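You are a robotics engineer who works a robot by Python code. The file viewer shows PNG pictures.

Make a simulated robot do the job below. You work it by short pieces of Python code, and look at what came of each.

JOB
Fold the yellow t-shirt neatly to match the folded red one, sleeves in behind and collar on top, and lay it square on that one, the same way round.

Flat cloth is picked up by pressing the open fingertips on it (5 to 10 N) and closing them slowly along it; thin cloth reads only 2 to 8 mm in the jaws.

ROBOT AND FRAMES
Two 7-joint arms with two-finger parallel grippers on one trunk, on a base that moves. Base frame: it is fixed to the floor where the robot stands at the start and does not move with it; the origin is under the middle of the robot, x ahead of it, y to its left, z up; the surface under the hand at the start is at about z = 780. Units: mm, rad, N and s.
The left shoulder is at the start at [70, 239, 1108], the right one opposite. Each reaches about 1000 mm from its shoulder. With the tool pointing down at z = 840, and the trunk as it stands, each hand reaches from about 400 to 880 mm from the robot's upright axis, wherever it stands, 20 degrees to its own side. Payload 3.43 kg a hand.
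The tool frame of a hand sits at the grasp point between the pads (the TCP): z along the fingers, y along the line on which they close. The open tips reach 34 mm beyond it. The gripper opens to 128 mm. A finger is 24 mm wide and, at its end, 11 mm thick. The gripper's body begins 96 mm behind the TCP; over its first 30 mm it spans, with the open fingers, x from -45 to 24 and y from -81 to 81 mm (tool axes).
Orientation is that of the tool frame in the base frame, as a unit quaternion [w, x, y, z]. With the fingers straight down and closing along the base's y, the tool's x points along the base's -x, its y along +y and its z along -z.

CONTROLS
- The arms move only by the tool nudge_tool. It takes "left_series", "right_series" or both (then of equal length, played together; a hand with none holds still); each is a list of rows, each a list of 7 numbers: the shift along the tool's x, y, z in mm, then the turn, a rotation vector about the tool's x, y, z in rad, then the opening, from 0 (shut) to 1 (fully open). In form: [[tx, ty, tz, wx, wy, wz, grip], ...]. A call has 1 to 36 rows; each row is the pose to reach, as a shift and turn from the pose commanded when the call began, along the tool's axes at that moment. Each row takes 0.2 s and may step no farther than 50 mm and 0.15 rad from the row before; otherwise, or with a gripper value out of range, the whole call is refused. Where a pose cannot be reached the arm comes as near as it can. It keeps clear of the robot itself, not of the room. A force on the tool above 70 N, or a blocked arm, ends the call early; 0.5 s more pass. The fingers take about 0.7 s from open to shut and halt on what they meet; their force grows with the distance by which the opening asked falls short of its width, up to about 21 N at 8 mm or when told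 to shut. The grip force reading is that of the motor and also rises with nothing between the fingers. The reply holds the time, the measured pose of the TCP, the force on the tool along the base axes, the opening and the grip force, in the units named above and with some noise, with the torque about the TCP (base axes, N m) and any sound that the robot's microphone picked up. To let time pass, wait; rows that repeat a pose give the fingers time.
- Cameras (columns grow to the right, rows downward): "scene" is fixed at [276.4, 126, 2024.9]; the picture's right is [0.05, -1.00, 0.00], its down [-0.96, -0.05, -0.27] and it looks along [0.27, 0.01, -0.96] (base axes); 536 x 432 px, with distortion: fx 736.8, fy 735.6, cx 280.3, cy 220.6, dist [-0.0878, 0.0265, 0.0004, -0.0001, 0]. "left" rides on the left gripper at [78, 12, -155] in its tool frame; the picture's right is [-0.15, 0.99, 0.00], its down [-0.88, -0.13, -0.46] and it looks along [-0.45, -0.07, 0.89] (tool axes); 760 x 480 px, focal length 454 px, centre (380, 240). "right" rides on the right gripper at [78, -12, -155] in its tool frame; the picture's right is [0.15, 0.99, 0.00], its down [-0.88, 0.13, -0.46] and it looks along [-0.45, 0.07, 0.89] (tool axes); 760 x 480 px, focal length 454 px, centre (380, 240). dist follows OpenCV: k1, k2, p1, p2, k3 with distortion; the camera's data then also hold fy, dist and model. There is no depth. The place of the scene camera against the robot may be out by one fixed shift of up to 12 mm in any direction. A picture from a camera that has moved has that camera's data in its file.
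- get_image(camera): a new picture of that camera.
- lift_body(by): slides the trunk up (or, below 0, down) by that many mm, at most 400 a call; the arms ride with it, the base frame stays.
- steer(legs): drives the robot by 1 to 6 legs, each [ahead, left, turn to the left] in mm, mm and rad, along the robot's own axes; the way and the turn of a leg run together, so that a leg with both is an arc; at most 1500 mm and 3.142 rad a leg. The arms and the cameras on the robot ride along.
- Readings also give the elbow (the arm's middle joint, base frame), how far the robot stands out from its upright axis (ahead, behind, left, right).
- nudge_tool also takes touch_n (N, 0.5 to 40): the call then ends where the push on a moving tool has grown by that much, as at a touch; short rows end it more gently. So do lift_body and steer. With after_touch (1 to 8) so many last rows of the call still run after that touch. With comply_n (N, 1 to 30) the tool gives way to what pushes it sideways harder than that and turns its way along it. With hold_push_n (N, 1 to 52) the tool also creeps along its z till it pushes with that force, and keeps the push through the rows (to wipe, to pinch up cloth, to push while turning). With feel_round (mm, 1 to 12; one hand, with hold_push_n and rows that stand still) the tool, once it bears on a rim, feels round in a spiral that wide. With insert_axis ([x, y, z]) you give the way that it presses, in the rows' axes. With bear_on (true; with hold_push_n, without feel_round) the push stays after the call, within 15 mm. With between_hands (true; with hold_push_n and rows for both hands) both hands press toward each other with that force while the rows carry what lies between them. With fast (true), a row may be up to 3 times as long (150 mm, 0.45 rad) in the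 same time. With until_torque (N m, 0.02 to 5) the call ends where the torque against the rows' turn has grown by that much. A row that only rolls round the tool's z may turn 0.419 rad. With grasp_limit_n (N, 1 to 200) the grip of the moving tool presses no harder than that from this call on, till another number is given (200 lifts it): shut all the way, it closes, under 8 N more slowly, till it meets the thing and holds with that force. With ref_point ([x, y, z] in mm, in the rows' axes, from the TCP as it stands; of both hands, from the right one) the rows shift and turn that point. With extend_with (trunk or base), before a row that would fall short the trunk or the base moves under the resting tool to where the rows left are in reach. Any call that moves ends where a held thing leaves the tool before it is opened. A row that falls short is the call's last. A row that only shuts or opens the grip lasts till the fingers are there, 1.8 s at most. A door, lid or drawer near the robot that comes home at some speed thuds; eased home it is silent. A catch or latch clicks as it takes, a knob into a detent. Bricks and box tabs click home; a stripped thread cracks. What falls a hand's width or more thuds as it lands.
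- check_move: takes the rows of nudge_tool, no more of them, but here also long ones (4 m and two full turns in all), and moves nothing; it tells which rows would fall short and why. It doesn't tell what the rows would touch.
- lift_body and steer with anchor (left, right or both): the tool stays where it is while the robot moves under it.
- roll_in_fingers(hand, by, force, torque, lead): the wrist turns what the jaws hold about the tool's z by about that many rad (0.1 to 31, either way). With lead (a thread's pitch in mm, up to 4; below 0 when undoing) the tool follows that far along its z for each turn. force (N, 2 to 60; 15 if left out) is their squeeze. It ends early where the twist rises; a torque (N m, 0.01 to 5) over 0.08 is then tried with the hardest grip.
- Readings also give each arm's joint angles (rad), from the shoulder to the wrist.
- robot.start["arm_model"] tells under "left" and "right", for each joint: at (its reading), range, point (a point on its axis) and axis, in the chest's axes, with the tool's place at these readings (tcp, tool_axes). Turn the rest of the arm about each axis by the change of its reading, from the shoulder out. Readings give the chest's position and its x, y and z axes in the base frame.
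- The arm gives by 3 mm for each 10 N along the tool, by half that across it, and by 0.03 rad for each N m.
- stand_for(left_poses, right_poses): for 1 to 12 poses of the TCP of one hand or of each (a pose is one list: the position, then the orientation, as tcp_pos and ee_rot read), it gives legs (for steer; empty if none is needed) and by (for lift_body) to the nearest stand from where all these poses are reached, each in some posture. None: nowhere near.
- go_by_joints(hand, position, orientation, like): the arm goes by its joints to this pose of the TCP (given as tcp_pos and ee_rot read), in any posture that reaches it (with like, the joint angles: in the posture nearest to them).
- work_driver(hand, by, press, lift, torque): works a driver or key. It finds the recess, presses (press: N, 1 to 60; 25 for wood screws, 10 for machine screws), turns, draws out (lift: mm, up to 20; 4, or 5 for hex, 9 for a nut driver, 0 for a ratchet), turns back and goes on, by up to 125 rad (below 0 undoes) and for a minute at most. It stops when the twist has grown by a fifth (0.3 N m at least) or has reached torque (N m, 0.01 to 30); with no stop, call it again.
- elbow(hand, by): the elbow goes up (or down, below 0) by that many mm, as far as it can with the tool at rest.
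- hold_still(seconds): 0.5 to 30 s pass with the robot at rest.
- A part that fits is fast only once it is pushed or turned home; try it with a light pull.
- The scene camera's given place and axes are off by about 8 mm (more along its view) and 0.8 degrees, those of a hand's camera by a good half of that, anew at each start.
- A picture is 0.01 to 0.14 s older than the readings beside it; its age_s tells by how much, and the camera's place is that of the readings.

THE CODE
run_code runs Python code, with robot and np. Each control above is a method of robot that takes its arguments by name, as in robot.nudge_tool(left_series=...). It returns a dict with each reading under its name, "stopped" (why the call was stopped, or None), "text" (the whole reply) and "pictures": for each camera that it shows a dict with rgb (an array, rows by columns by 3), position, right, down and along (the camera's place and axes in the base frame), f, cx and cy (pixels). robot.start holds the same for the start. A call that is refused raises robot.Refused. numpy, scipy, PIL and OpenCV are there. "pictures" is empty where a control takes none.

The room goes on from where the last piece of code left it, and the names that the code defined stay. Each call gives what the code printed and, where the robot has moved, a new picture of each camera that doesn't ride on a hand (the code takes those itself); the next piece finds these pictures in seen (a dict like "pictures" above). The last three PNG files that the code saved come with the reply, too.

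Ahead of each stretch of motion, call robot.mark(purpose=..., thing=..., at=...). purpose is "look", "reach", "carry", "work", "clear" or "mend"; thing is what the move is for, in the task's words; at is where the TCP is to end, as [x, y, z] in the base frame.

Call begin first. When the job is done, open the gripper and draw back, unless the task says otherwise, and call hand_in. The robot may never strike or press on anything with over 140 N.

Request:
begin()

```text
The code runs in /workdir/runs/start0.
time_s: 0.0
left_tcp_pos: [451.7, 563.4, 1061.3]
left_ee_rot: [-0.001, 0.0, 1.0, 0.0]
left_contact_force: [0.0, 0.0, 0.0]
left_torque: [0.0, 0.0, 0.0]
left_width: 128.0
left_grip_force: 0.0
left_joint angles: [2.677, 1.367, -2.323, 1.799, 1.834, -1.857, 0.391]
left_elbow: [139.0, 654.0, 1196.0]
right_tcp_pos: [670.1, -9.4, 1038.8]
right_ee_rot: [0.0, 0.001, 1.0, -0.001]
right_contact_force: [0.0, 0.0, 0.0]
right_torque: [0.0, 0.0, 0.0]
right_width: 128.0
right_grip_force: 0.0
right_joint angles: [1.861, 0.194, -1.592, 1.257, -1.314, 1.688, -2.065]
right_elbow: [479.0, -290.0, 1229.0]
trunk travel left (down, up): [-588.0, 352.0]
robot x, y, heading: [-3.4, 3.7, 0.002]
stands out: [720.0, 300.0, 730.0, 360.0]
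chest position: [4.1, 2.3, 1107.6]
chest axes: [[1.0, 0.0, -0.0037], [0.0, 1.0, -0.002], [0.0037, 0.002, 1.0]]
at 0 s; pictures: scene
```

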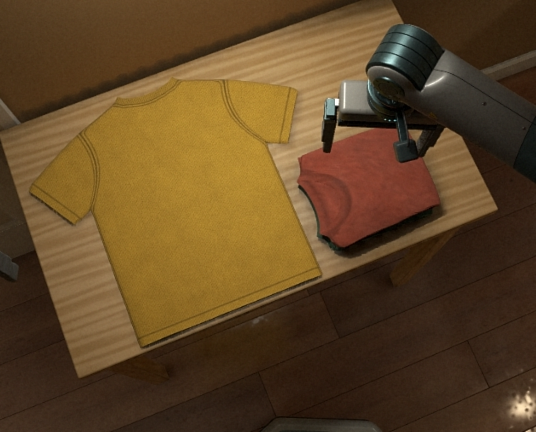

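```python
import numpy as np, cv2, json
from PIL import Image
st=robot.start
print(st.keys())
print(st['arm_model'])
p=st['pictures']['scene']
print({k:v for k,v in p.items() if k!='rgb'})
def save(rgb,name,s=1):
    im=Image.fromarray(np.asarray(rgb).astype(np.uint8))
    if s!=1: im=im.resize((int(im.width*s),int(im.height*s)),Image.LANCZOS)
    im.save(name)
S0=p
save(p['rgb'],'scene0.png',3)
r=robot.get_image(camera='left'); L0=r['pictures']['left']; save(L0['rgb'],'left0.png',1.5)
r=robot.get_image(camera='right'); R0=r['pictures']['right']; save(R0['rgb'],'right0.png',1.5)
print({k:v for k,v in L0.items() if k!='rgb'})
print({k:v for k,v in R0.items() if k!='rgb'})
print(r['text'])
```

```text
dict_keys(['stopped', 'text', 'time_s', 'left_tcp_pos', 'left_ee_rot', 'left_contact_force', 'left_torque', 'left_width', 'left_grip_force', 'left_joint angles', 'left_elbow', 'right_tcp_pos', 'right_ee_rot', 'right_contact_force', 'right_torque', 'right_width', 'right_grip_force', 'right_joint angles', 'right_elbow', 'trunk travel left (down, up)', 'robot x, y, heading', 'stands out', 'chest position', 'chest axes', 'pictures', 'arm_model'])
{'left': {'at': [2.67821, 1.36729, -2.32251, 1.79996, 1.83452, -1.85773, 0.39183], 'range': [[-1.15192, 2.96706], [-0.40143, 2.56563], [-2.56563, 2.56563], [0.03491, 2.51327], [-2.86234, 2.86234], [-2.00713, 2.00713], [-3.00197, 3.00197]], 'point': [[65.9, 161.0, 0.9], [65.9, 237.2, 1.1], [77.4, 363.0, 24.6], [134.6, 651.7, 90.6], [239.6, 642.2, 129.9], [442.2, 558.3, 195.7], [442.5, 558.5, 140.7]], 'axis': [[0.0, -1.0, -0.002], [-0.8962, -0.0009, 0.4437], [-0.0897, -0.979, -0.1831], [0.358, 0.1399, -0.9232], [-0.8847, 0.3669, -0.2875], [-0.3815, -0.9244, -0.0057], [-0.0065, -0.0035, 1.0]], 'slides': [False, False, False, False, False,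 False, False], 'tcp': [443.7, 559.1, -40.3], 'tool_axes': [[-1.0, -0.0003, -0.0065], [-0.0003, 1.0, 0.0035], [0.0065, 0.0035, -1.0]]}, 'right': {'at': [1.85965, 0.19373, -1.59087, 1.25664, -1.31458, 1.68826, -2.0642], 'range': [[-1.15192, 2.96706], [-0.40143, 2.56563], [-2.56563, 2.56563], [0.03491, 2.51327], [-2.86234, 2.86234], [-2.00713, 2.00713], [-3.00197, 3.00197]], 'point': [[65.9, -165.5, 0.3], [65.9, -241.7, 0.1], [186.6, -266.5, 36.5], [474.6, -292.4, 122.5], [552.6, -214.2, 144.2], [660.4, -14.3, 172.5], [660.9, -14.2, 117.5]], 'axis': [[0.0, -1.0, -0.002], [0.2885, 0.0019, -0.9575], [0.9396, -0.1932, 0.2827], [-0.2847, 0.0178, 0.9584], [0.4711, 0.8733, 0.1238], [-0.8797, 0.4754, -0.0058], [0.0082, 0.003, -1.0]], 'slides': [False, False, False, False, False, False, False], 'tcp': [662.3, -13.6, -63.5], 'tool_axes': [[-1.0, 0.002, -0.0082], [0.002, 1.0, 0.0031], [0.0082, 0.003, -1.0]]}}
{'position': array([ 276.4,  126. , 2024.9]), 'right': array([ 0.0475, -0.9989,  0.    ]), 'down': array([-0.9606, -0.0457, -0.2742]), 'along': array([ 0.2739,  0.013 , -0.9617]), 'f': 736.8, 'cx': 280.3, 'cy': 220.6, 'fy': 735.6, 'dist': array([-0.0878,  0.0265,  0.0004, -0.0001,  0.    ]), 'model': 'radial', 'age_s': 0.1}
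{'position': array([ 374.5,  574.8, 1216. ]), 'right': array([ 0.1452,  0.9894, -0.0013]), 'down': array([ 0.8815, -0.1288,  0.4544]), 'along': array([ 0.4494, -0.0671, -0.8908]), 'f': 454.5, 'cx': 380.0, 'cy': 240.0, 'age_s': 0.031}
{'position': array([ 591.7,  -20.5, 1194.4]), 'right': array([-0.1453,  0.9894, -0.0015]), 'down': array([0.8807, 0.13  , 0.4556]), 'along': array([ 0.451 ,  0.0648, -0.8902]), 'f': 454.5, 'cx': 380.0, 'cy': 240.0, 'age_s': 0.045}
taken
at 0 s; pictures: scene0.png, left0.png, right0.png
```

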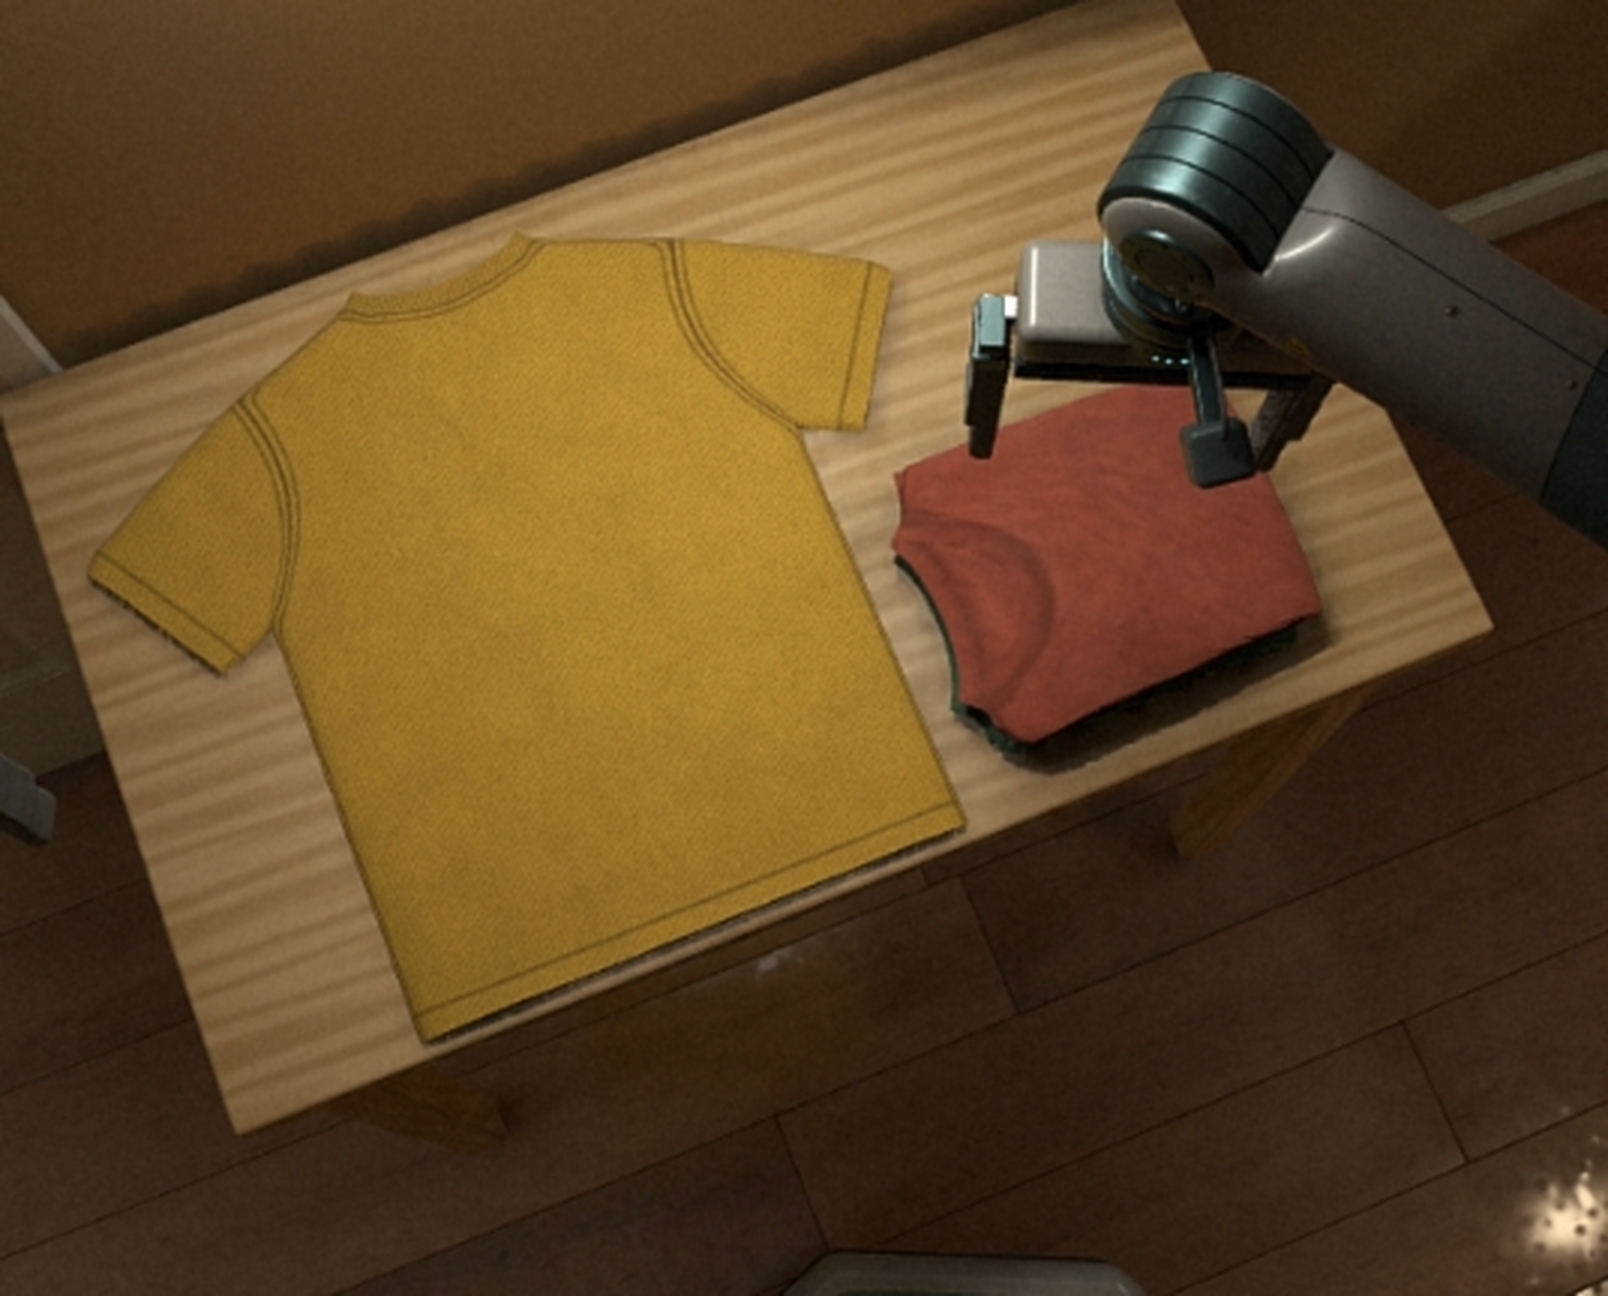

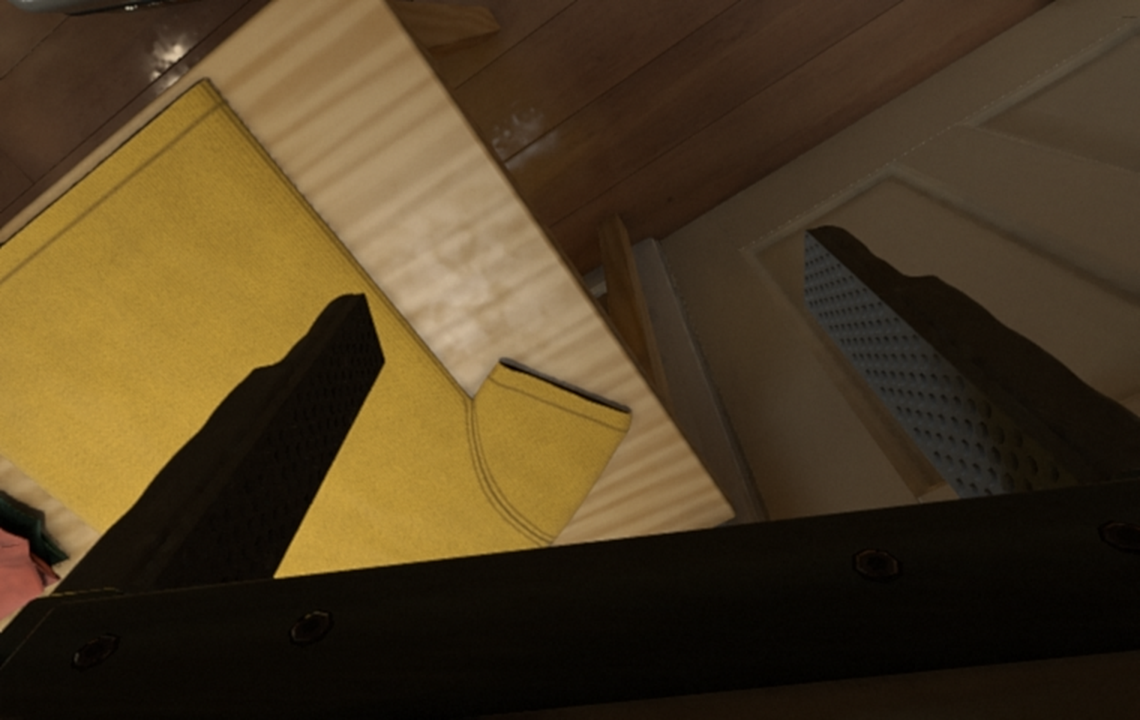

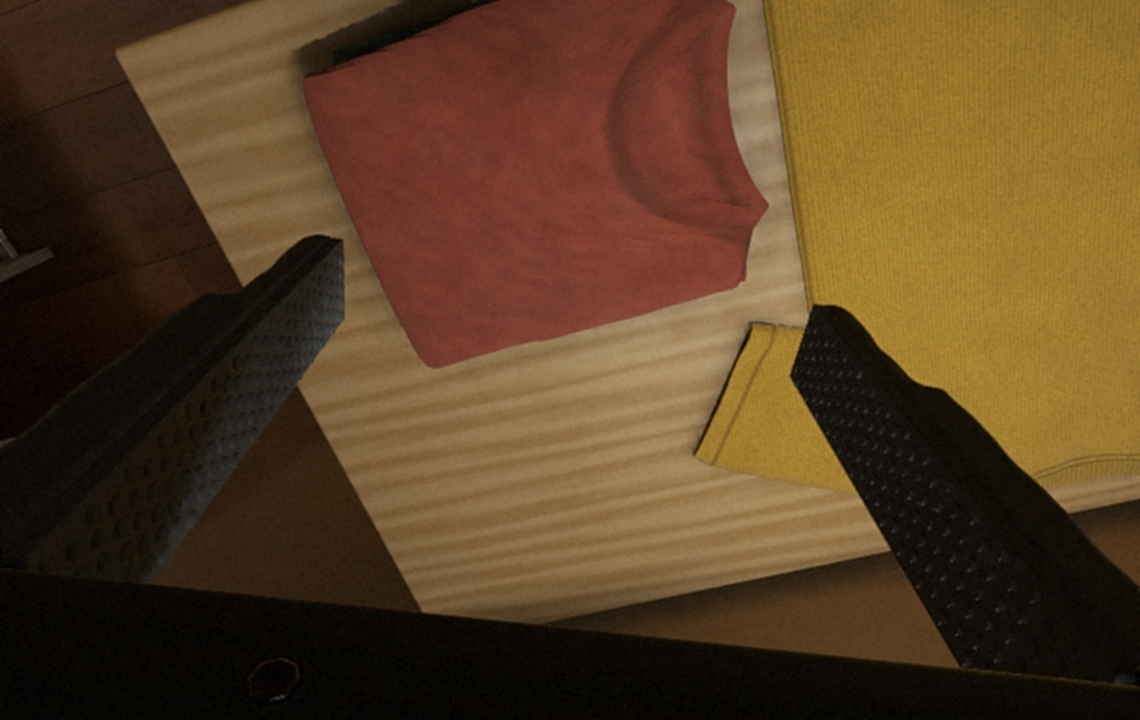

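```python
def proj(cam,P):
    P=np.asarray(P,float); d=P-np.asarray(cam['position'])
    x=d@np.asarray(cam['right']); y=d@np.asarray(cam['down']); z=d@np.asarray(cam['along'])
    z=np.where(z<1,np.nan,z)
    x=x/z;y=y/z
    if 'dist' in cam and cam['dist'] is not None:
        k1,k2,p1,p2,k3=cam['dist']; r2=x*x+y*y; f=1+k1*r2+k2*r2*r2+k3*r2**3
        x,y=x*f+2*p1*x*y+p2*(r2+2*x*x), y*f+p1*(r2+2*y*y)+2*p2*x*y
    return np.stack([cam['f']*x+cam['cx'],cam.get('fy',cam['f'])*y+cam['cy']],-1)
def ray(cam,u,v):
    K=np.array([[cam['f'],0,cam['cx']],[0,cam.get('fy',cam['f']),cam['cy']],[0,0,1]])
    D=np.asarray(cam.get('dist',np.zeros(5)),float)
    x,y=cv2.undistortPoints(np.array([[[u,v]]],float),K,D)[0,0]
    d=x*np.asarray(cam['right'])+y*np.asarray(cam['down'])+np.asarray(cam['along'])
    return np.asarray(cam['position'],float),d/np.linalg.norm(d)
def onz(cam,u,v,z=780):
    o,d=ray(cam,u,v); return o+d*(z-o[2])/d[2]
def tri(*obs):
    A=np.zeros((3,3));b=np.zeros(3);rs=[]
    for cam,u,v in obs:
        o,d=ray(cam,u,v); M=np.eye(3)-np.outer(d,d);A+=M;b+=M@o;rs.append((o,M))
    P=np.linalg.solve(A,b); return P,[round(float(np.linalg.norm(M@(P-o))),1) for o,M in rs]
for n,(u,v) in dict(tNL=(240,1135),tNR=(1494,627),tFL=(0,398),hemL=(425,1042),hemR=(966,827),pitL=(275,632),pitR=(800,430),slLo=(88,574),slLi=(222,674),slRo=(891,270),slRi=(865,430),shL=(240,398),shR=(672,238),colL=(350,293),colR=(520,232)).items():
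    print(n,onz(S0,(u+.5)/3-.5,(v+.5)/3-.5).round())
def s3(u,v): return (S0,(u+.5)/3-.5,(v+.5)/3-.5)
def h15(c,u,v): return (c,(u+.5)/1.5-.5,(v+.5)/1.5-.5)
print('tNR',tri(s3(1494,627),h15(R0,116,51)))
print('slRo',tri(s3(891,270),h15(R0,695,455)))
print('slRi',tri(s3(865,430),h15(R0,752,323)))
print('red NR',tri(s3(1322,611),h15(R0,304,77)))
print('red colF',tri(s3(893,545),h15(R0,768,206)))
print('red shF',tri(s3(895,474),h15(R0,743,284)))
print('hemL',tri(s3(425,1042),h15(L0,206,78)))
print('pitL',tri(s3(275,632),h15(L0,472,398)))
print('slLo',tri(s3(88,574),h15(L0,631,412)))
print('slLi',tri(s3(222,674),h15(L0,502,360)))
```

```text
tNL [341. 465. 780.]
tNR [ 671. -242.  780.]
tFL [776. 668. 780.]
hemL [398. 366. 780.]
hemR [536.  67. 780.]
pitL [634. 479. 780.]
pitR [776. 175. 780.]
slLo [665. 596. 780.]
slLi [607. 507. 780.]
slRo [885. 125. 780.]
slRi [778. 136. 780.]
shL [782. 518. 780.]
shR [901. 261. 780.]
colL [855. 459. 780.]
colR [901. 357. 780.]
tNR (array([ 637.2472928 , -211.29655171,  878.33019157]), [3.3, 3.3])
slRo (array([905.53619182, 126.69318995, 728.06413274]), [5.2, 5.2])
slRi (array([778.00298149, 135.88449144, 753.19115364]), [10.0, 10.0])
red NR (array([ 623.19381476, -104.86092312,  948.47030222]), [1.4, 1.4])
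red colF (array([685.5849882 , 111.89874921, 802.97844469]), [11.9, 11.9])
red shF (array([741.70816375, 115.35057825, 776.58090814]), [9.5, 9.5])
hemL (array([386.84367238, 363.45932907, 799.11680542]), [9.8, 9.8])
pitL (array([621.80457858, 470.93926243, 787.59263229]), [10.7, 10.7])
slLo (array([655.13467028, 587.42651071, 780.13113326]), [11.8, 11.8])
slLi (array([593.89263776, 498.79281222, 789.34787144]), [11.0, 11.0])
at 0 s; pictures: none, as the robot has not moved
```

```python
TH=np.radians(25.0)
def setTH(t):
    global TH,EV,EU
    TH=t; EV=np.array([np.cos(t),np.sin(t),0]); EU=np.array([-np.sin(t),np.cos(t),0])
setTH(TH)
EZ=np.array([0,0,1.])
def W(v,u,z): return v*EV+u*EU+z*EZ
def T(P): P=np.asarray(P,float); return np.stack([P@EV,P@EU,P[...,2]],-1)
def ortho(cam,z=780,vr=(440,1040),ur=(-560,340),s=1.6,grid=50,name=None,marks=()):
    vs=np.arange(vr[1],vr[0],-1/s); us=np.arange(ur[1],ur[0],-1/s)
    U,V=np.meshgrid(us,vs)
    P=V[...,None]*EV+U[...,None]*EU+z*EZ
    uv=np.nan_to_num(proj(cam,P),nan=-10).astype(np.float32)
    im=cv2.remap(np.asarray(cam['rgb']).astype(np.uint8),uv[...,0],uv[...,1],cv2.INTER_CUBIC)
    if grid:
        ov=im.copy()
        for v in range(int(np.ceil(vr[0]/grid))*grid,vr[1],grid):
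            y=int(round((vr[1]-v)*s)); cv2.line(ov,(0,y),(im.shape[1],y),(255,255,255),1)
        for u in range(int(np.ceil(ur[0]/grid))*grid,ur[1],grid):
            x=int(round((ur[1]-u)*s)); cv2.line(ov,(x,0),(x,im.shape[0]),(255,255,255),1)
        im=cv2.addWeighted(im,.8,ov,.2,0)
        for v in range(int(np.ceil(vr[0]/grid))*grid,vr[1],grid):
            cv2.putText(im,str(v),(2,int((vr[1]-v)*s)-2),cv2.FONT_HERSHEY_SIMPLEX,.45,(0,255,255),1)
        for u in range(int(np.ceil(ur[0]/grid))*grid,ur[1],grid):
            cv2.putText(im,str(u),(int((ur[1]-u)*s)+2,12),cv2.FONT_HERSHEY_SIMPLEX,.45,(0,255,255),1)
    for (v,u) in marks:
        cv2.drawMarker(im,(int(round((ur[1]-u)*s)),int(round((vr[1]-v)*s))),(0,0,255),cv2.MARKER_CROSS,12,1)
    if name: save(im,name)
    return im
ortho(S0,name='o_s.png');ortho(L0,name='o_l.png');ortho(R0,name='o_r.png')
print('baseboard bottom',T(onz(*s3(1480,238),z=0)),T(onz(*s3(1600,190),z=0)))
print('door bottom',T(onz(*s3(60,772),z=0)),T(onz(*h15(L0,700,222),z=0)),T(onz(*h15(L0,1040,5),z=0)),T(onz(*h15(L0,590,272),z=0)))
print('legs',T(onz(*s3(1182,858),z=0)),T(onz(*s3(500,1140),z=0)))
print('base front',onz(*s3(900,1252),z=300),onz(*s3(900,1252),z=1200))
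```

```text
baseboard bottom [ 1.00886006e+03 -9.94485630e+02  2.27373675e-13] [ 1011.5135743  -1136.68568788     0.        ]
door bottom [ 1.01961145e+03  5.06364629e+02 -2.27373675e-13] [993.6779135  371.90189597   0.        ] [ 9.80800836e+02  9.87433426e+02 -2.27373675e-13] [964.54161829 153.6984257    0.        ]
legs [ 542.63501492 -442.94869575    0.        ] [539.99686812 233.91168719   0.        ]
base front [304.97441784  83.18786925 300.        ] [ 290.06516162  105.52592808 1200.        ]
at 0 s; pictures: o_s.png, o_l.png, o_r.png
```

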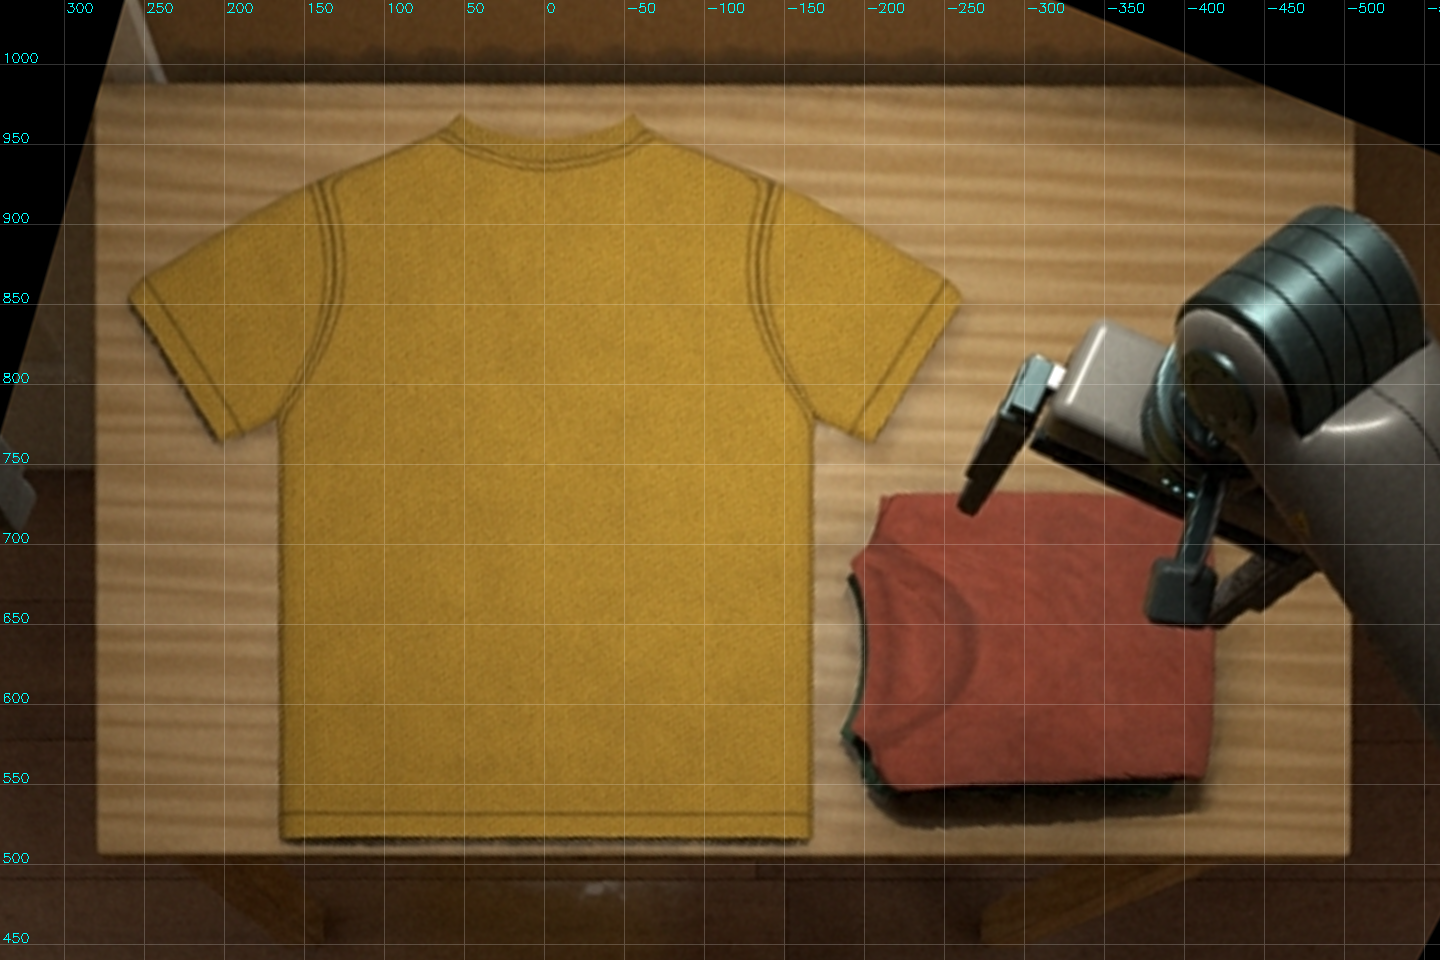

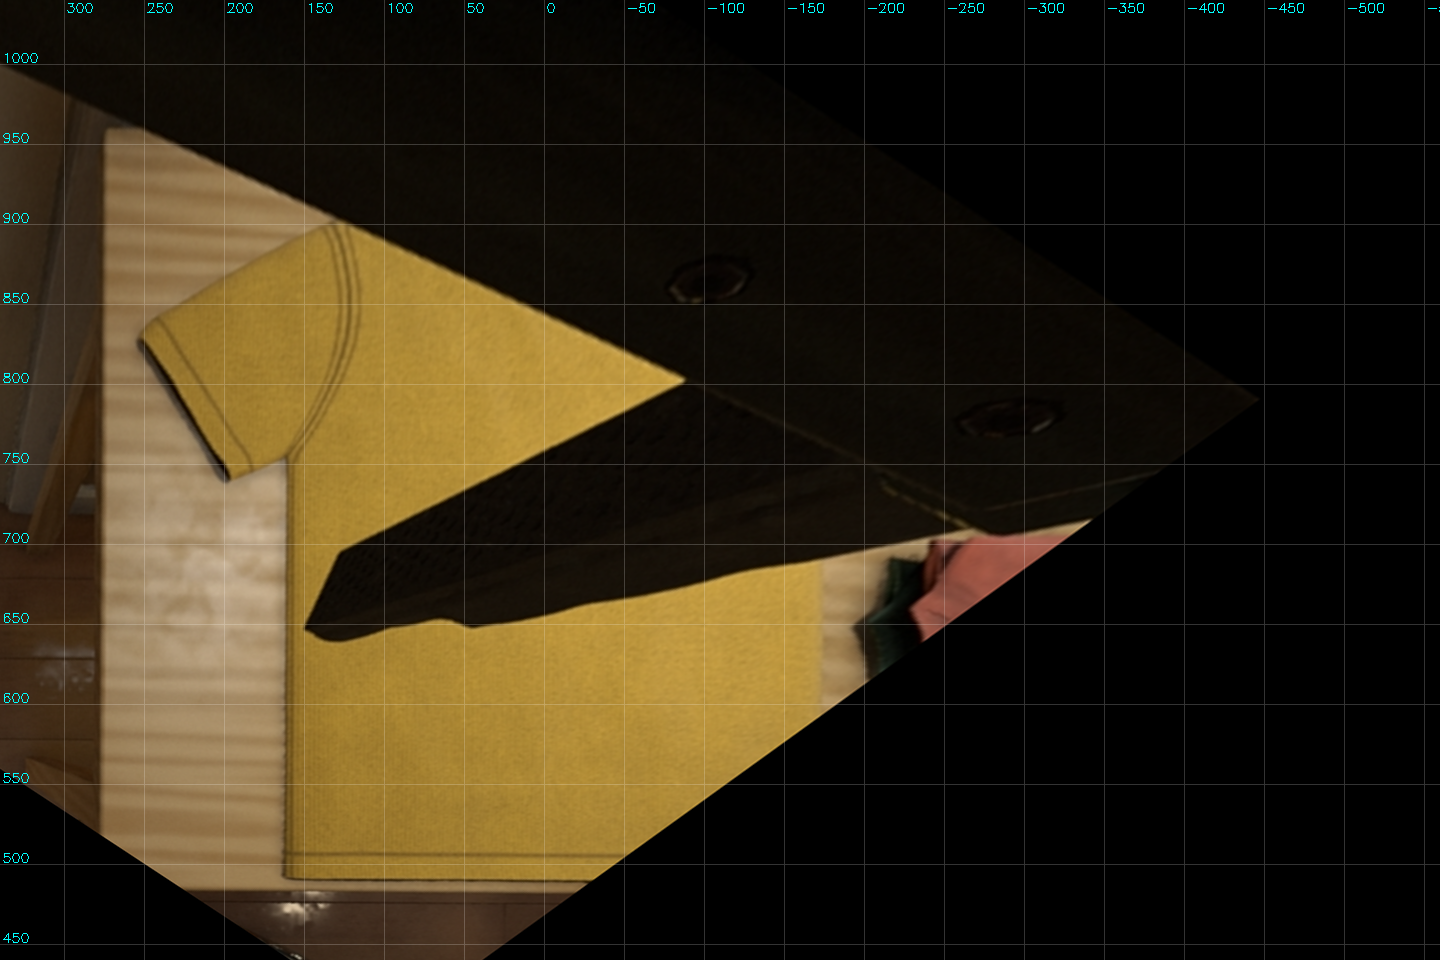

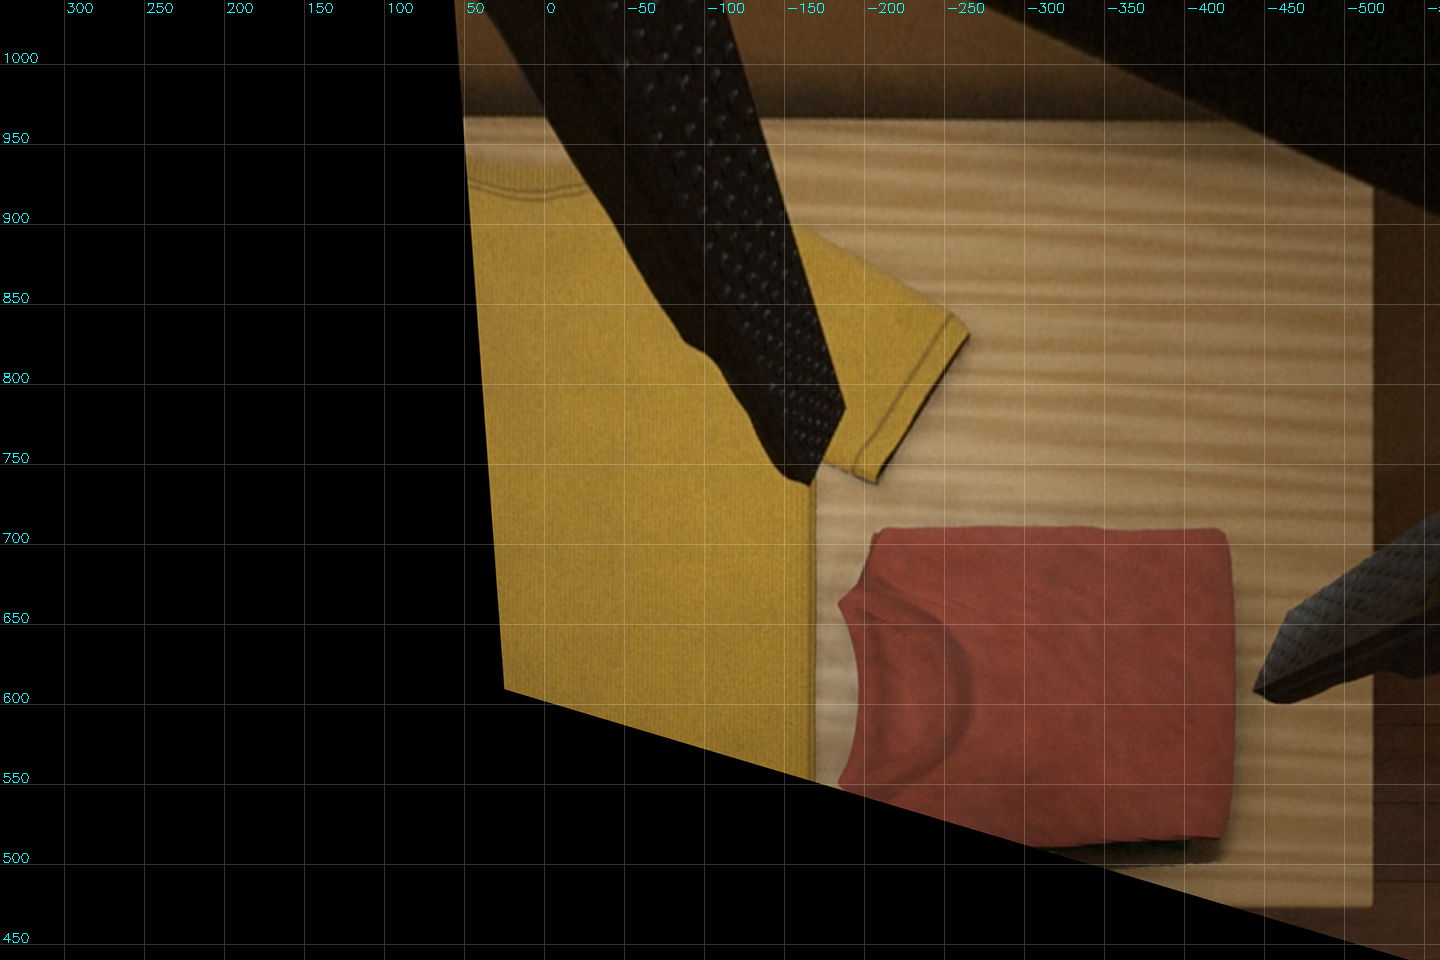

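```python
def crop(cam,x0,y0,x1,y1,s,name,g=0.7):
    a=np.asarray(cam['rgb'])[y0:y1,x0:x1].astype(float)/255
    save((a**g*255),name,s)
crop(R0,180,0,560,330,3.5,'c1.png')
crop(L0,290,210,500,380,6,'c2.png')
crop(S0,280,110,460,290,7,'c3.png')
```

```text
at 0 s; pictures: c1.png, c2.png, c3.png
```

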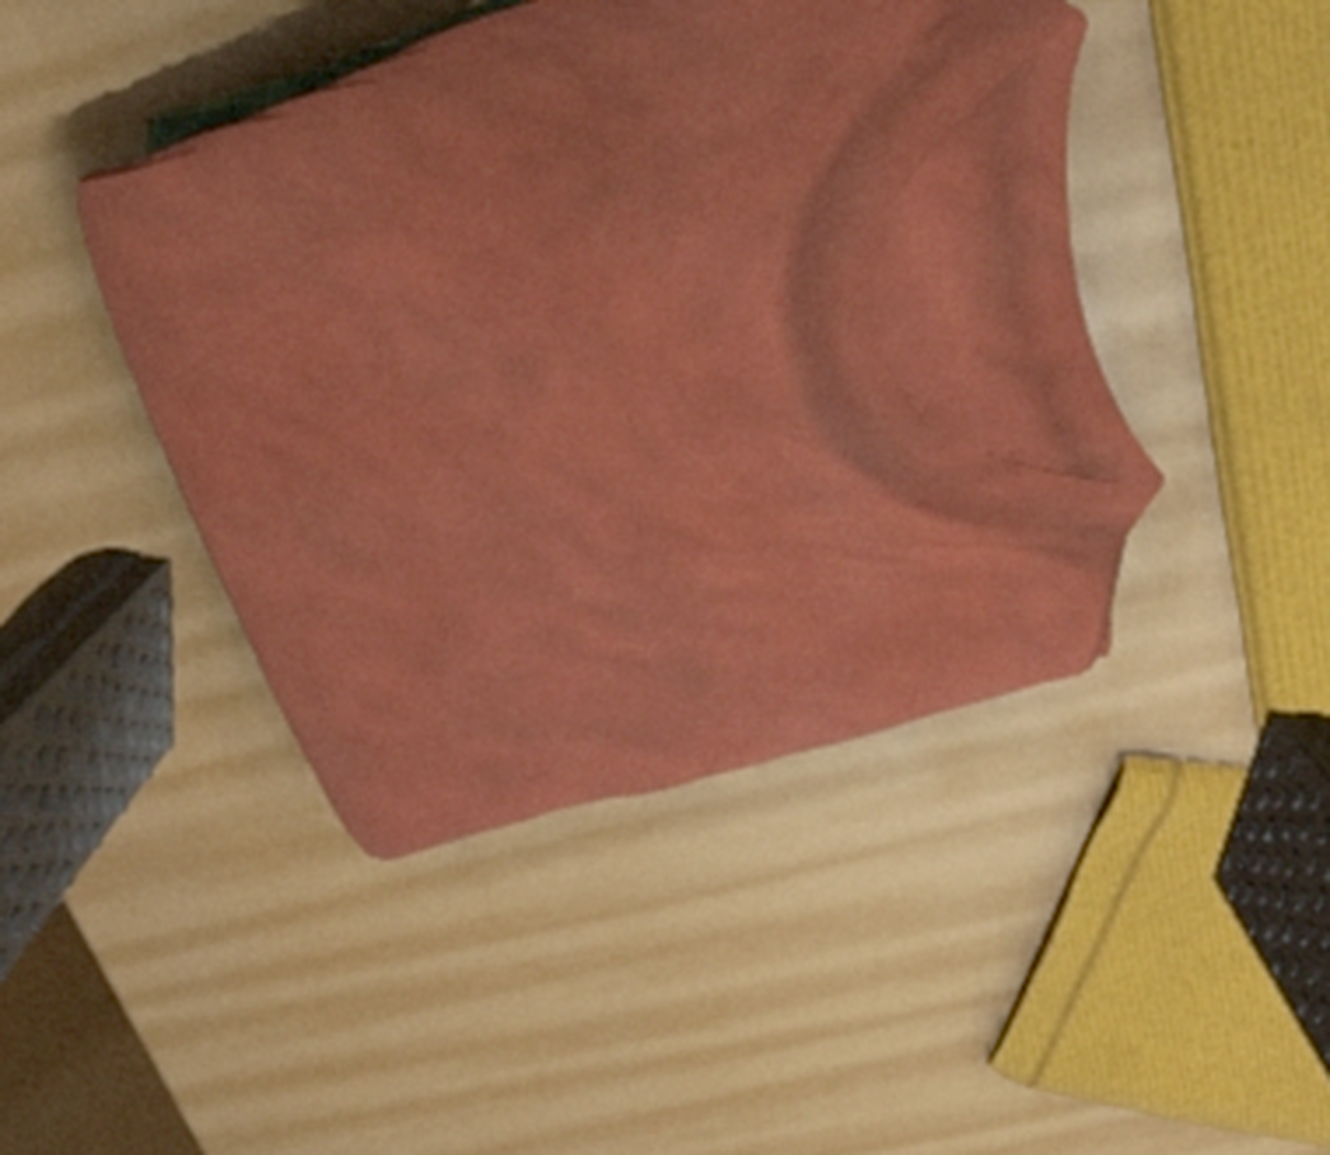

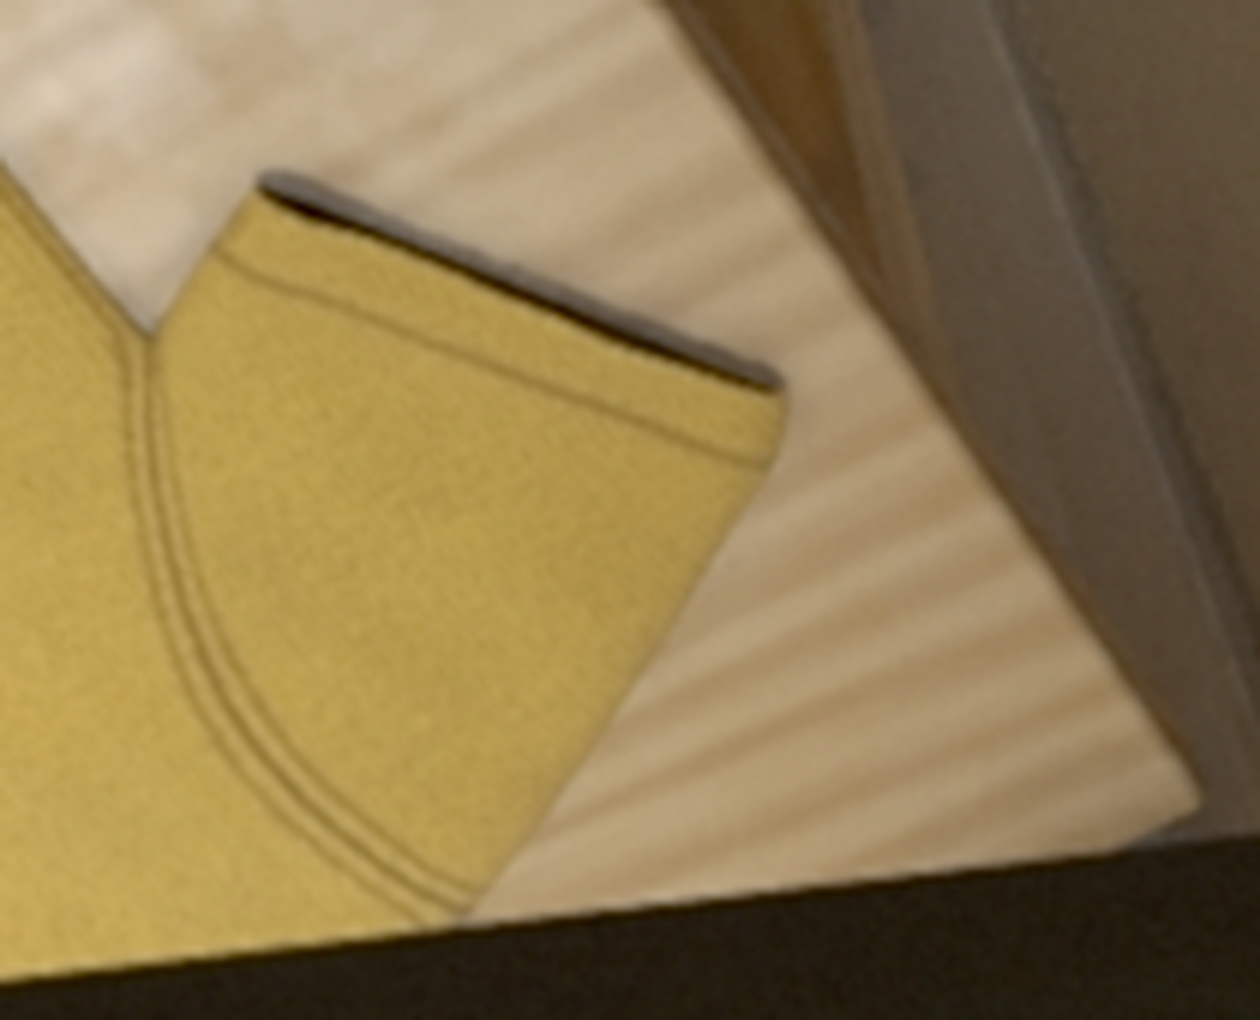

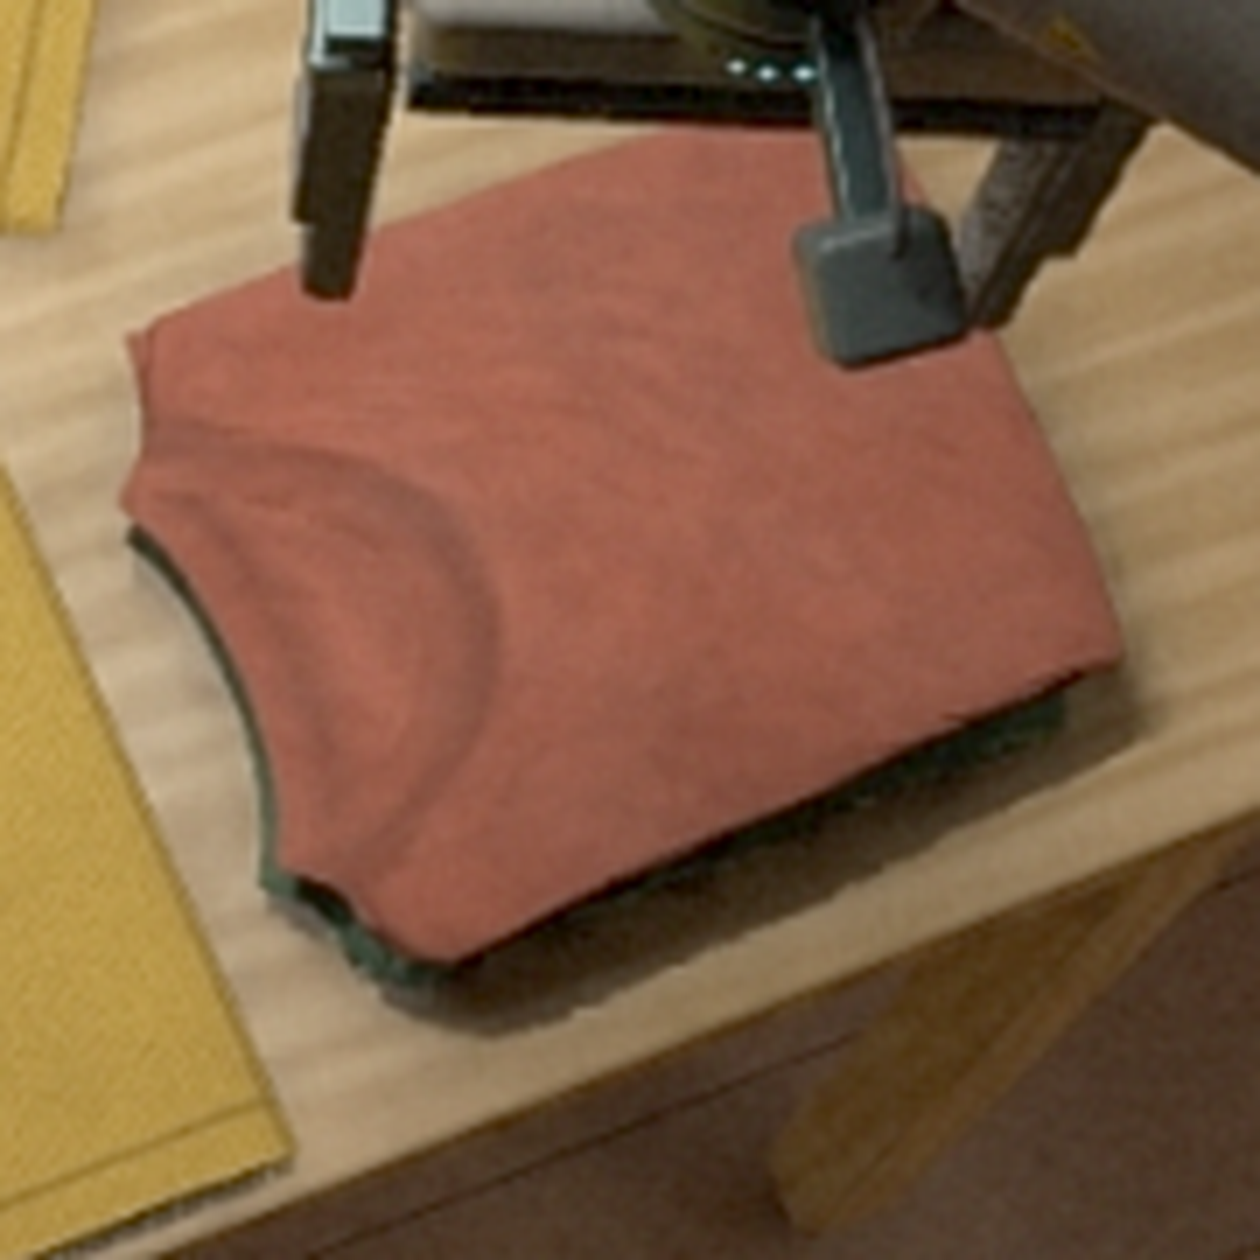

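```python
from scipy.spatial.transform import Rotation as Ro, Slerp
from scipy.optimize import least_squares
AM=st['arm_model']
def q2R(q): q=np.asarray(q,float); return Ro.from_quat([q[1],q[2],q[3],q[0]]).as_matrix()
def R2q(R): q=Ro.from_matrix(R).as_quat(); return [float(q[3]),float(q[0]),float(q[1]),float(q[2])]
def rv(v): return Ro.from_rotvec(np.asarray(v,float)).as_matrix()
def fk(h,q):
    m=AM[h]; R=np.eye(3); t=np.zeros(3); pts=[];axs=[]
    for i in range(7):
        a=np.array(m['axis'][i]); a/=np.linalg.norm(a); p=np.array(m['point'][i])
        pts.append(R@p+t); axs.append(R@a)
        Ri=rv(a*(q[i]-m['at'][i])); t=R@(p-Ri@p)+t; R=R@Ri
    Rt=Ro.from_matrix(np.array(m['tool_axes']).T).as_matrix()
    return R@np.array(m['tcp'])+t, R@Rt, np.array(pts), np.array(axs)
def ik(h,P,R,q0,wq=1.0):
    lo,hi=np.array(AM[h]['range']).T; q0=np.clip(q0,lo+.021,hi-.021)
    def f(q):
        p,r,_,_=fk(h,q)
        return np.r_[p-P,300*Ro.from_matrix(r@R.T).as_rotvec(),wq*(q-q0)]
    s=least_squares(f,q0,bounds=(lo+.02,hi-.02),max_nfev=60)
    return s.x,np.linalg.norm(s.fun[:6])
# table frame (v,u,z) is right-handed like the base frame
RD=np.array([[-1,0,0],[0,1,0],[0,0,-1.]]).T
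def ori(yaw=0,lean_u=0,lean_v=0):
    # yaw about z; lean_u>0: hand body leans toward +u; lean_v>0: body leans toward +v  (degrees), table frame
    return rv([-np.radians(lean_u),0,0])@rv([0,np.radians(lean_v),0])@rv([0,0,np.radians(yaw)])@RD
def tcp_of(tip,R): return np.asarray(tip,float)-34*R[:,2]
def sim(h,poses,stand,q0,zc=1107.6):
    v0,u0,hd=stand; Rb=rv([0,0,np.radians(hd)]); q=np.array(q0,float); out=[]
    for tip,R in poses:
        P=Rb.T@(tcp_of(tip,R)-np.array([v0+7.5,u0,zc])); q,e=ik(h,P,Rb.T@R,q)
        pts=fk(h,q)[2]@Rb.T+np.array([v0+7.5,u0,zc])
        out.append((q.copy(),e,pts))
    return out
qL=st['left_joint angles'];qR=st['right_joint angles']
def show(o):
    for q,e,pts in o: print(q.round(2),round(e,1),'elbow',pts[3].round(),'wrist',pts[5].round())
for v0 in (115,):
    print('L');show(sim('left',[((680,400,950),ori()),((793,215,780),ori()),((793,93,890),ori(0,-10)),((793,-20,795),ori(0,-30)),((600,-100,900),ori()),((507,-140,780),ori()),((507,-60,800),ori(0,45))],(v0,0,0),qL))
    print('R');show(sim('right',[((650,50,950),ori()),((507,140,780),ori()),((507,60,800),ori(0,-45)),((650,-100,900),ori()),((793,-215,780),ori()),((793,-93,890),ori(0,10)),((793,20,795),ori(0,30))],(v0,0,0),qR))
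```

```text
L
[ 2.27  0.99 -2.26  1.81  1.91 -1.42  0.66] 0.0 elbow [ 397.  581. 1260.] wrist [ 680.  400. 1220.]
[ 1.83  0.51 -2.2   1.5   1.87 -1.11  0.85] 0.0 elbow [ 567.  423. 1192.] wrist [ 793.  215. 1050.]
[ 1.97  0.2  -2.14  1.37  1.99 -1.36  0.99] 0.0 elbow [ 587.  293. 1259.] wrist [ 793.   46. 1156.]
[ 1.72 -0.3  -2.27  0.85  1.93 -1.59  1.01] 0.0 elbow [ 589.   86. 1149.] wrist [ 793. -155. 1029.]
[ 2.02  0.02 -1.92  1.79  1.98 -1.17  1.6 ] 0.0 elbow [ 578.  216. 1288.] wrist [ 600. -100. 1170.]
[ 1.9  -0.17 -2.02  1.92  1.74 -0.99  1.97] 0.0 elbow [ 588.  135. 1229.] wrist [ 507. -140. 1050.]
[ 1.47  0.61 -1.87  2.38  0.97 -0.64  1.97] 0.0 elbow [ 554.  458. 1062.] wrist [507. 131. 991.]
R
[ 1.83  0.18 -1.6   1.7  -1.31  1.55 -1.62] 0.0 elbow [ 602. -285. 1217.] wrist [ 650.   50. 1220.]
[ 1.59 -0.08 -1.76  1.91 -1.61  1.39 -1.15] 0.0 elbow [ 613. -175. 1113.] wrist [ 507.  140. 1050.]
[ 1.26  0.63 -1.62  2.37 -2.08  0.82 -1.33] 0.0 elbow [ 536. -468.  996.] wrist [ 507. -131.  991.]
[ 1.72  0.53 -1.59  1.96 -1.43  1.57 -1.71] 0.0 elbow [ 571. -429. 1165.] wrist [ 650. -100. 1170.]
[ 1.55  0.6  -1.7   1.5  -1.58  1.43 -2.24] 0.0 elbow [ 560. -456. 1096.] wrist [ 793. -215. 1050.]
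[ 1.72  0.28 -1.69  1.37 -1.5   1.68 -2.07] 0.0 elbow [ 605. -327. 1167.] wrist [ 793.  -46. 1156.]
[ 1.57 -0.23 -1.88  0.83 -1.62  1.8  -2.1 ] 0.0 elbow [ 598. -112. 1098.] wrist [ 793.  155. 1029.]
at 0 s; pictures: none, as the robot has not moved
```

```python
LOG=[]
cur=dict(st)
def upd(r):
    global cur
    for k,v in r.items():
        if k not in('pictures',): cur[k]=v
    LOG.append(r); return r
def RT(): return np.array([EV,EU,EZ])   # base -> table
def pose(h):
    return RT()@np.array(cur[h+'_tcp_pos']), RT()@q2R(cur[h+'_ee_rot'])
def tip(h):
    p,R=pose(h); return p+34*R[:,2]
def rep(r=None):
    if r is not None: print('stopped:',r['stopped'],'t',r.get('time_s'))
    for h in('left','right'):
        p,R=pose(h)
        print(h,'tip',tip(h).round(1),'z',R[:,2].round(2),'y',R[:,1].round(2),'F',(RT()@np.array(cur[h+'_contact_force'])).round(1),'w',cur[h+'_width'],'g',cur[h+'_grip_force'],'q',np.round(cur[h+'_joint angles'],2))
    print('base',cur['robot x, y, heading'],'chest',cur['chest position'])
robot.mark(purpose='reach',thing='yellow t-shirt, left sleeve and hem corner',at=W(793,215,814).tolist())
r=upd(robot.steer(legs=[[115.4,20.6,0.432]])); print(r['text']); rep(r)
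PICS={'S0':S0,'L0':L0,'R0':R0}
def snap(tag,cams=('left','right','scene')):
    out=[]
    for c in cams:
        p=robot.get_image(camera=c)['pictures'][c]; p=dict(p)
        if c!='scene': p['tcp']=np.array(cur[c+'_tcp_pos']);p['R']=q2R(cur[c+'_ee_rot'])
        p['name']=c; PICS[c[0].upper()+tag]=p; out.append(p)
    return out
L1,R1,S1=snap('1')
save(L1['rgb'],'l.png',1.5);save(R1['rgb'],'r.png',1.5);save(S1['rgb'],'s.png',3)
```

```text
time_s: 2.1
left_tcp_pos: [285.4, 744.6, 1060.7]
left_ee_rot: [-0.002, -0.213, 0.977, -0.001]
left_contact_force: [-0.1, 0.0, 0.2]
left_torque: [0.01, -0.04, -0.01]
left_width: 128.0
left_grip_force: 0.1
left_joint angles: [2.677, 1.367, -2.323, 1.798, 1.836, -1.859, 0.391]
left_elbow: [-37.0, 697.0, 1196.0]
right_tcp_pos: [722.1, 314.3, 1038.3]
right_ee_rot: [0.0, -0.211, 0.977, -0.002]
right_contact_force: [0.0, -1.0, 0.0]
right_torque: [0.18, 0.01, 0.01]
right_width: 128.0
right_grip_force: 0.0
right_joint angles: [1.859, 0.192, -1.592, 1.253, -1.314, 1.689, -2.066]
right_elbow: [664.0, -20.0, 1229.0]
trunk travel left (down, up): [-588.0, 352.0]
robot x, y, heading: [110.8, 42.0, 0.431]
stands out: [720.0, 300.0, 730.0, 360.0]
chest position: [111.0, 48.1, 1107.5]
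chest axes: [[0.9098, 0.415, -0.0042], [-0.415, 0.9098, -0.0025], [0.0028, 0.004, 1.0]]
stopped: None t 2.1
left tip [ 573.2  554.2 1026.7] z [-0. -0. -1.] y [ 0.01  1.   -0.  ] F [-0.1  0.   0.2] w 128.0 g 0.1 q [ 2.68  1.37 -2.32  1.8   1.84 -1.86  0.39]
right tip [ 787.2  -20.5 1004.3] z [-0. -0. -1.] y [ 0.01  1.   -0.  ] F [-0.4 -0.9  0. ] w 128.0 g 0.0 q [ 1.86  0.19 -1.59  1.25 -1.31  1.69 -2.07]
base [110.8, 42.0, 0.431] chest [111.0, 48.1, 1107.5]
at 2 s; pictures: scene, l.png, r.png, s.png
```

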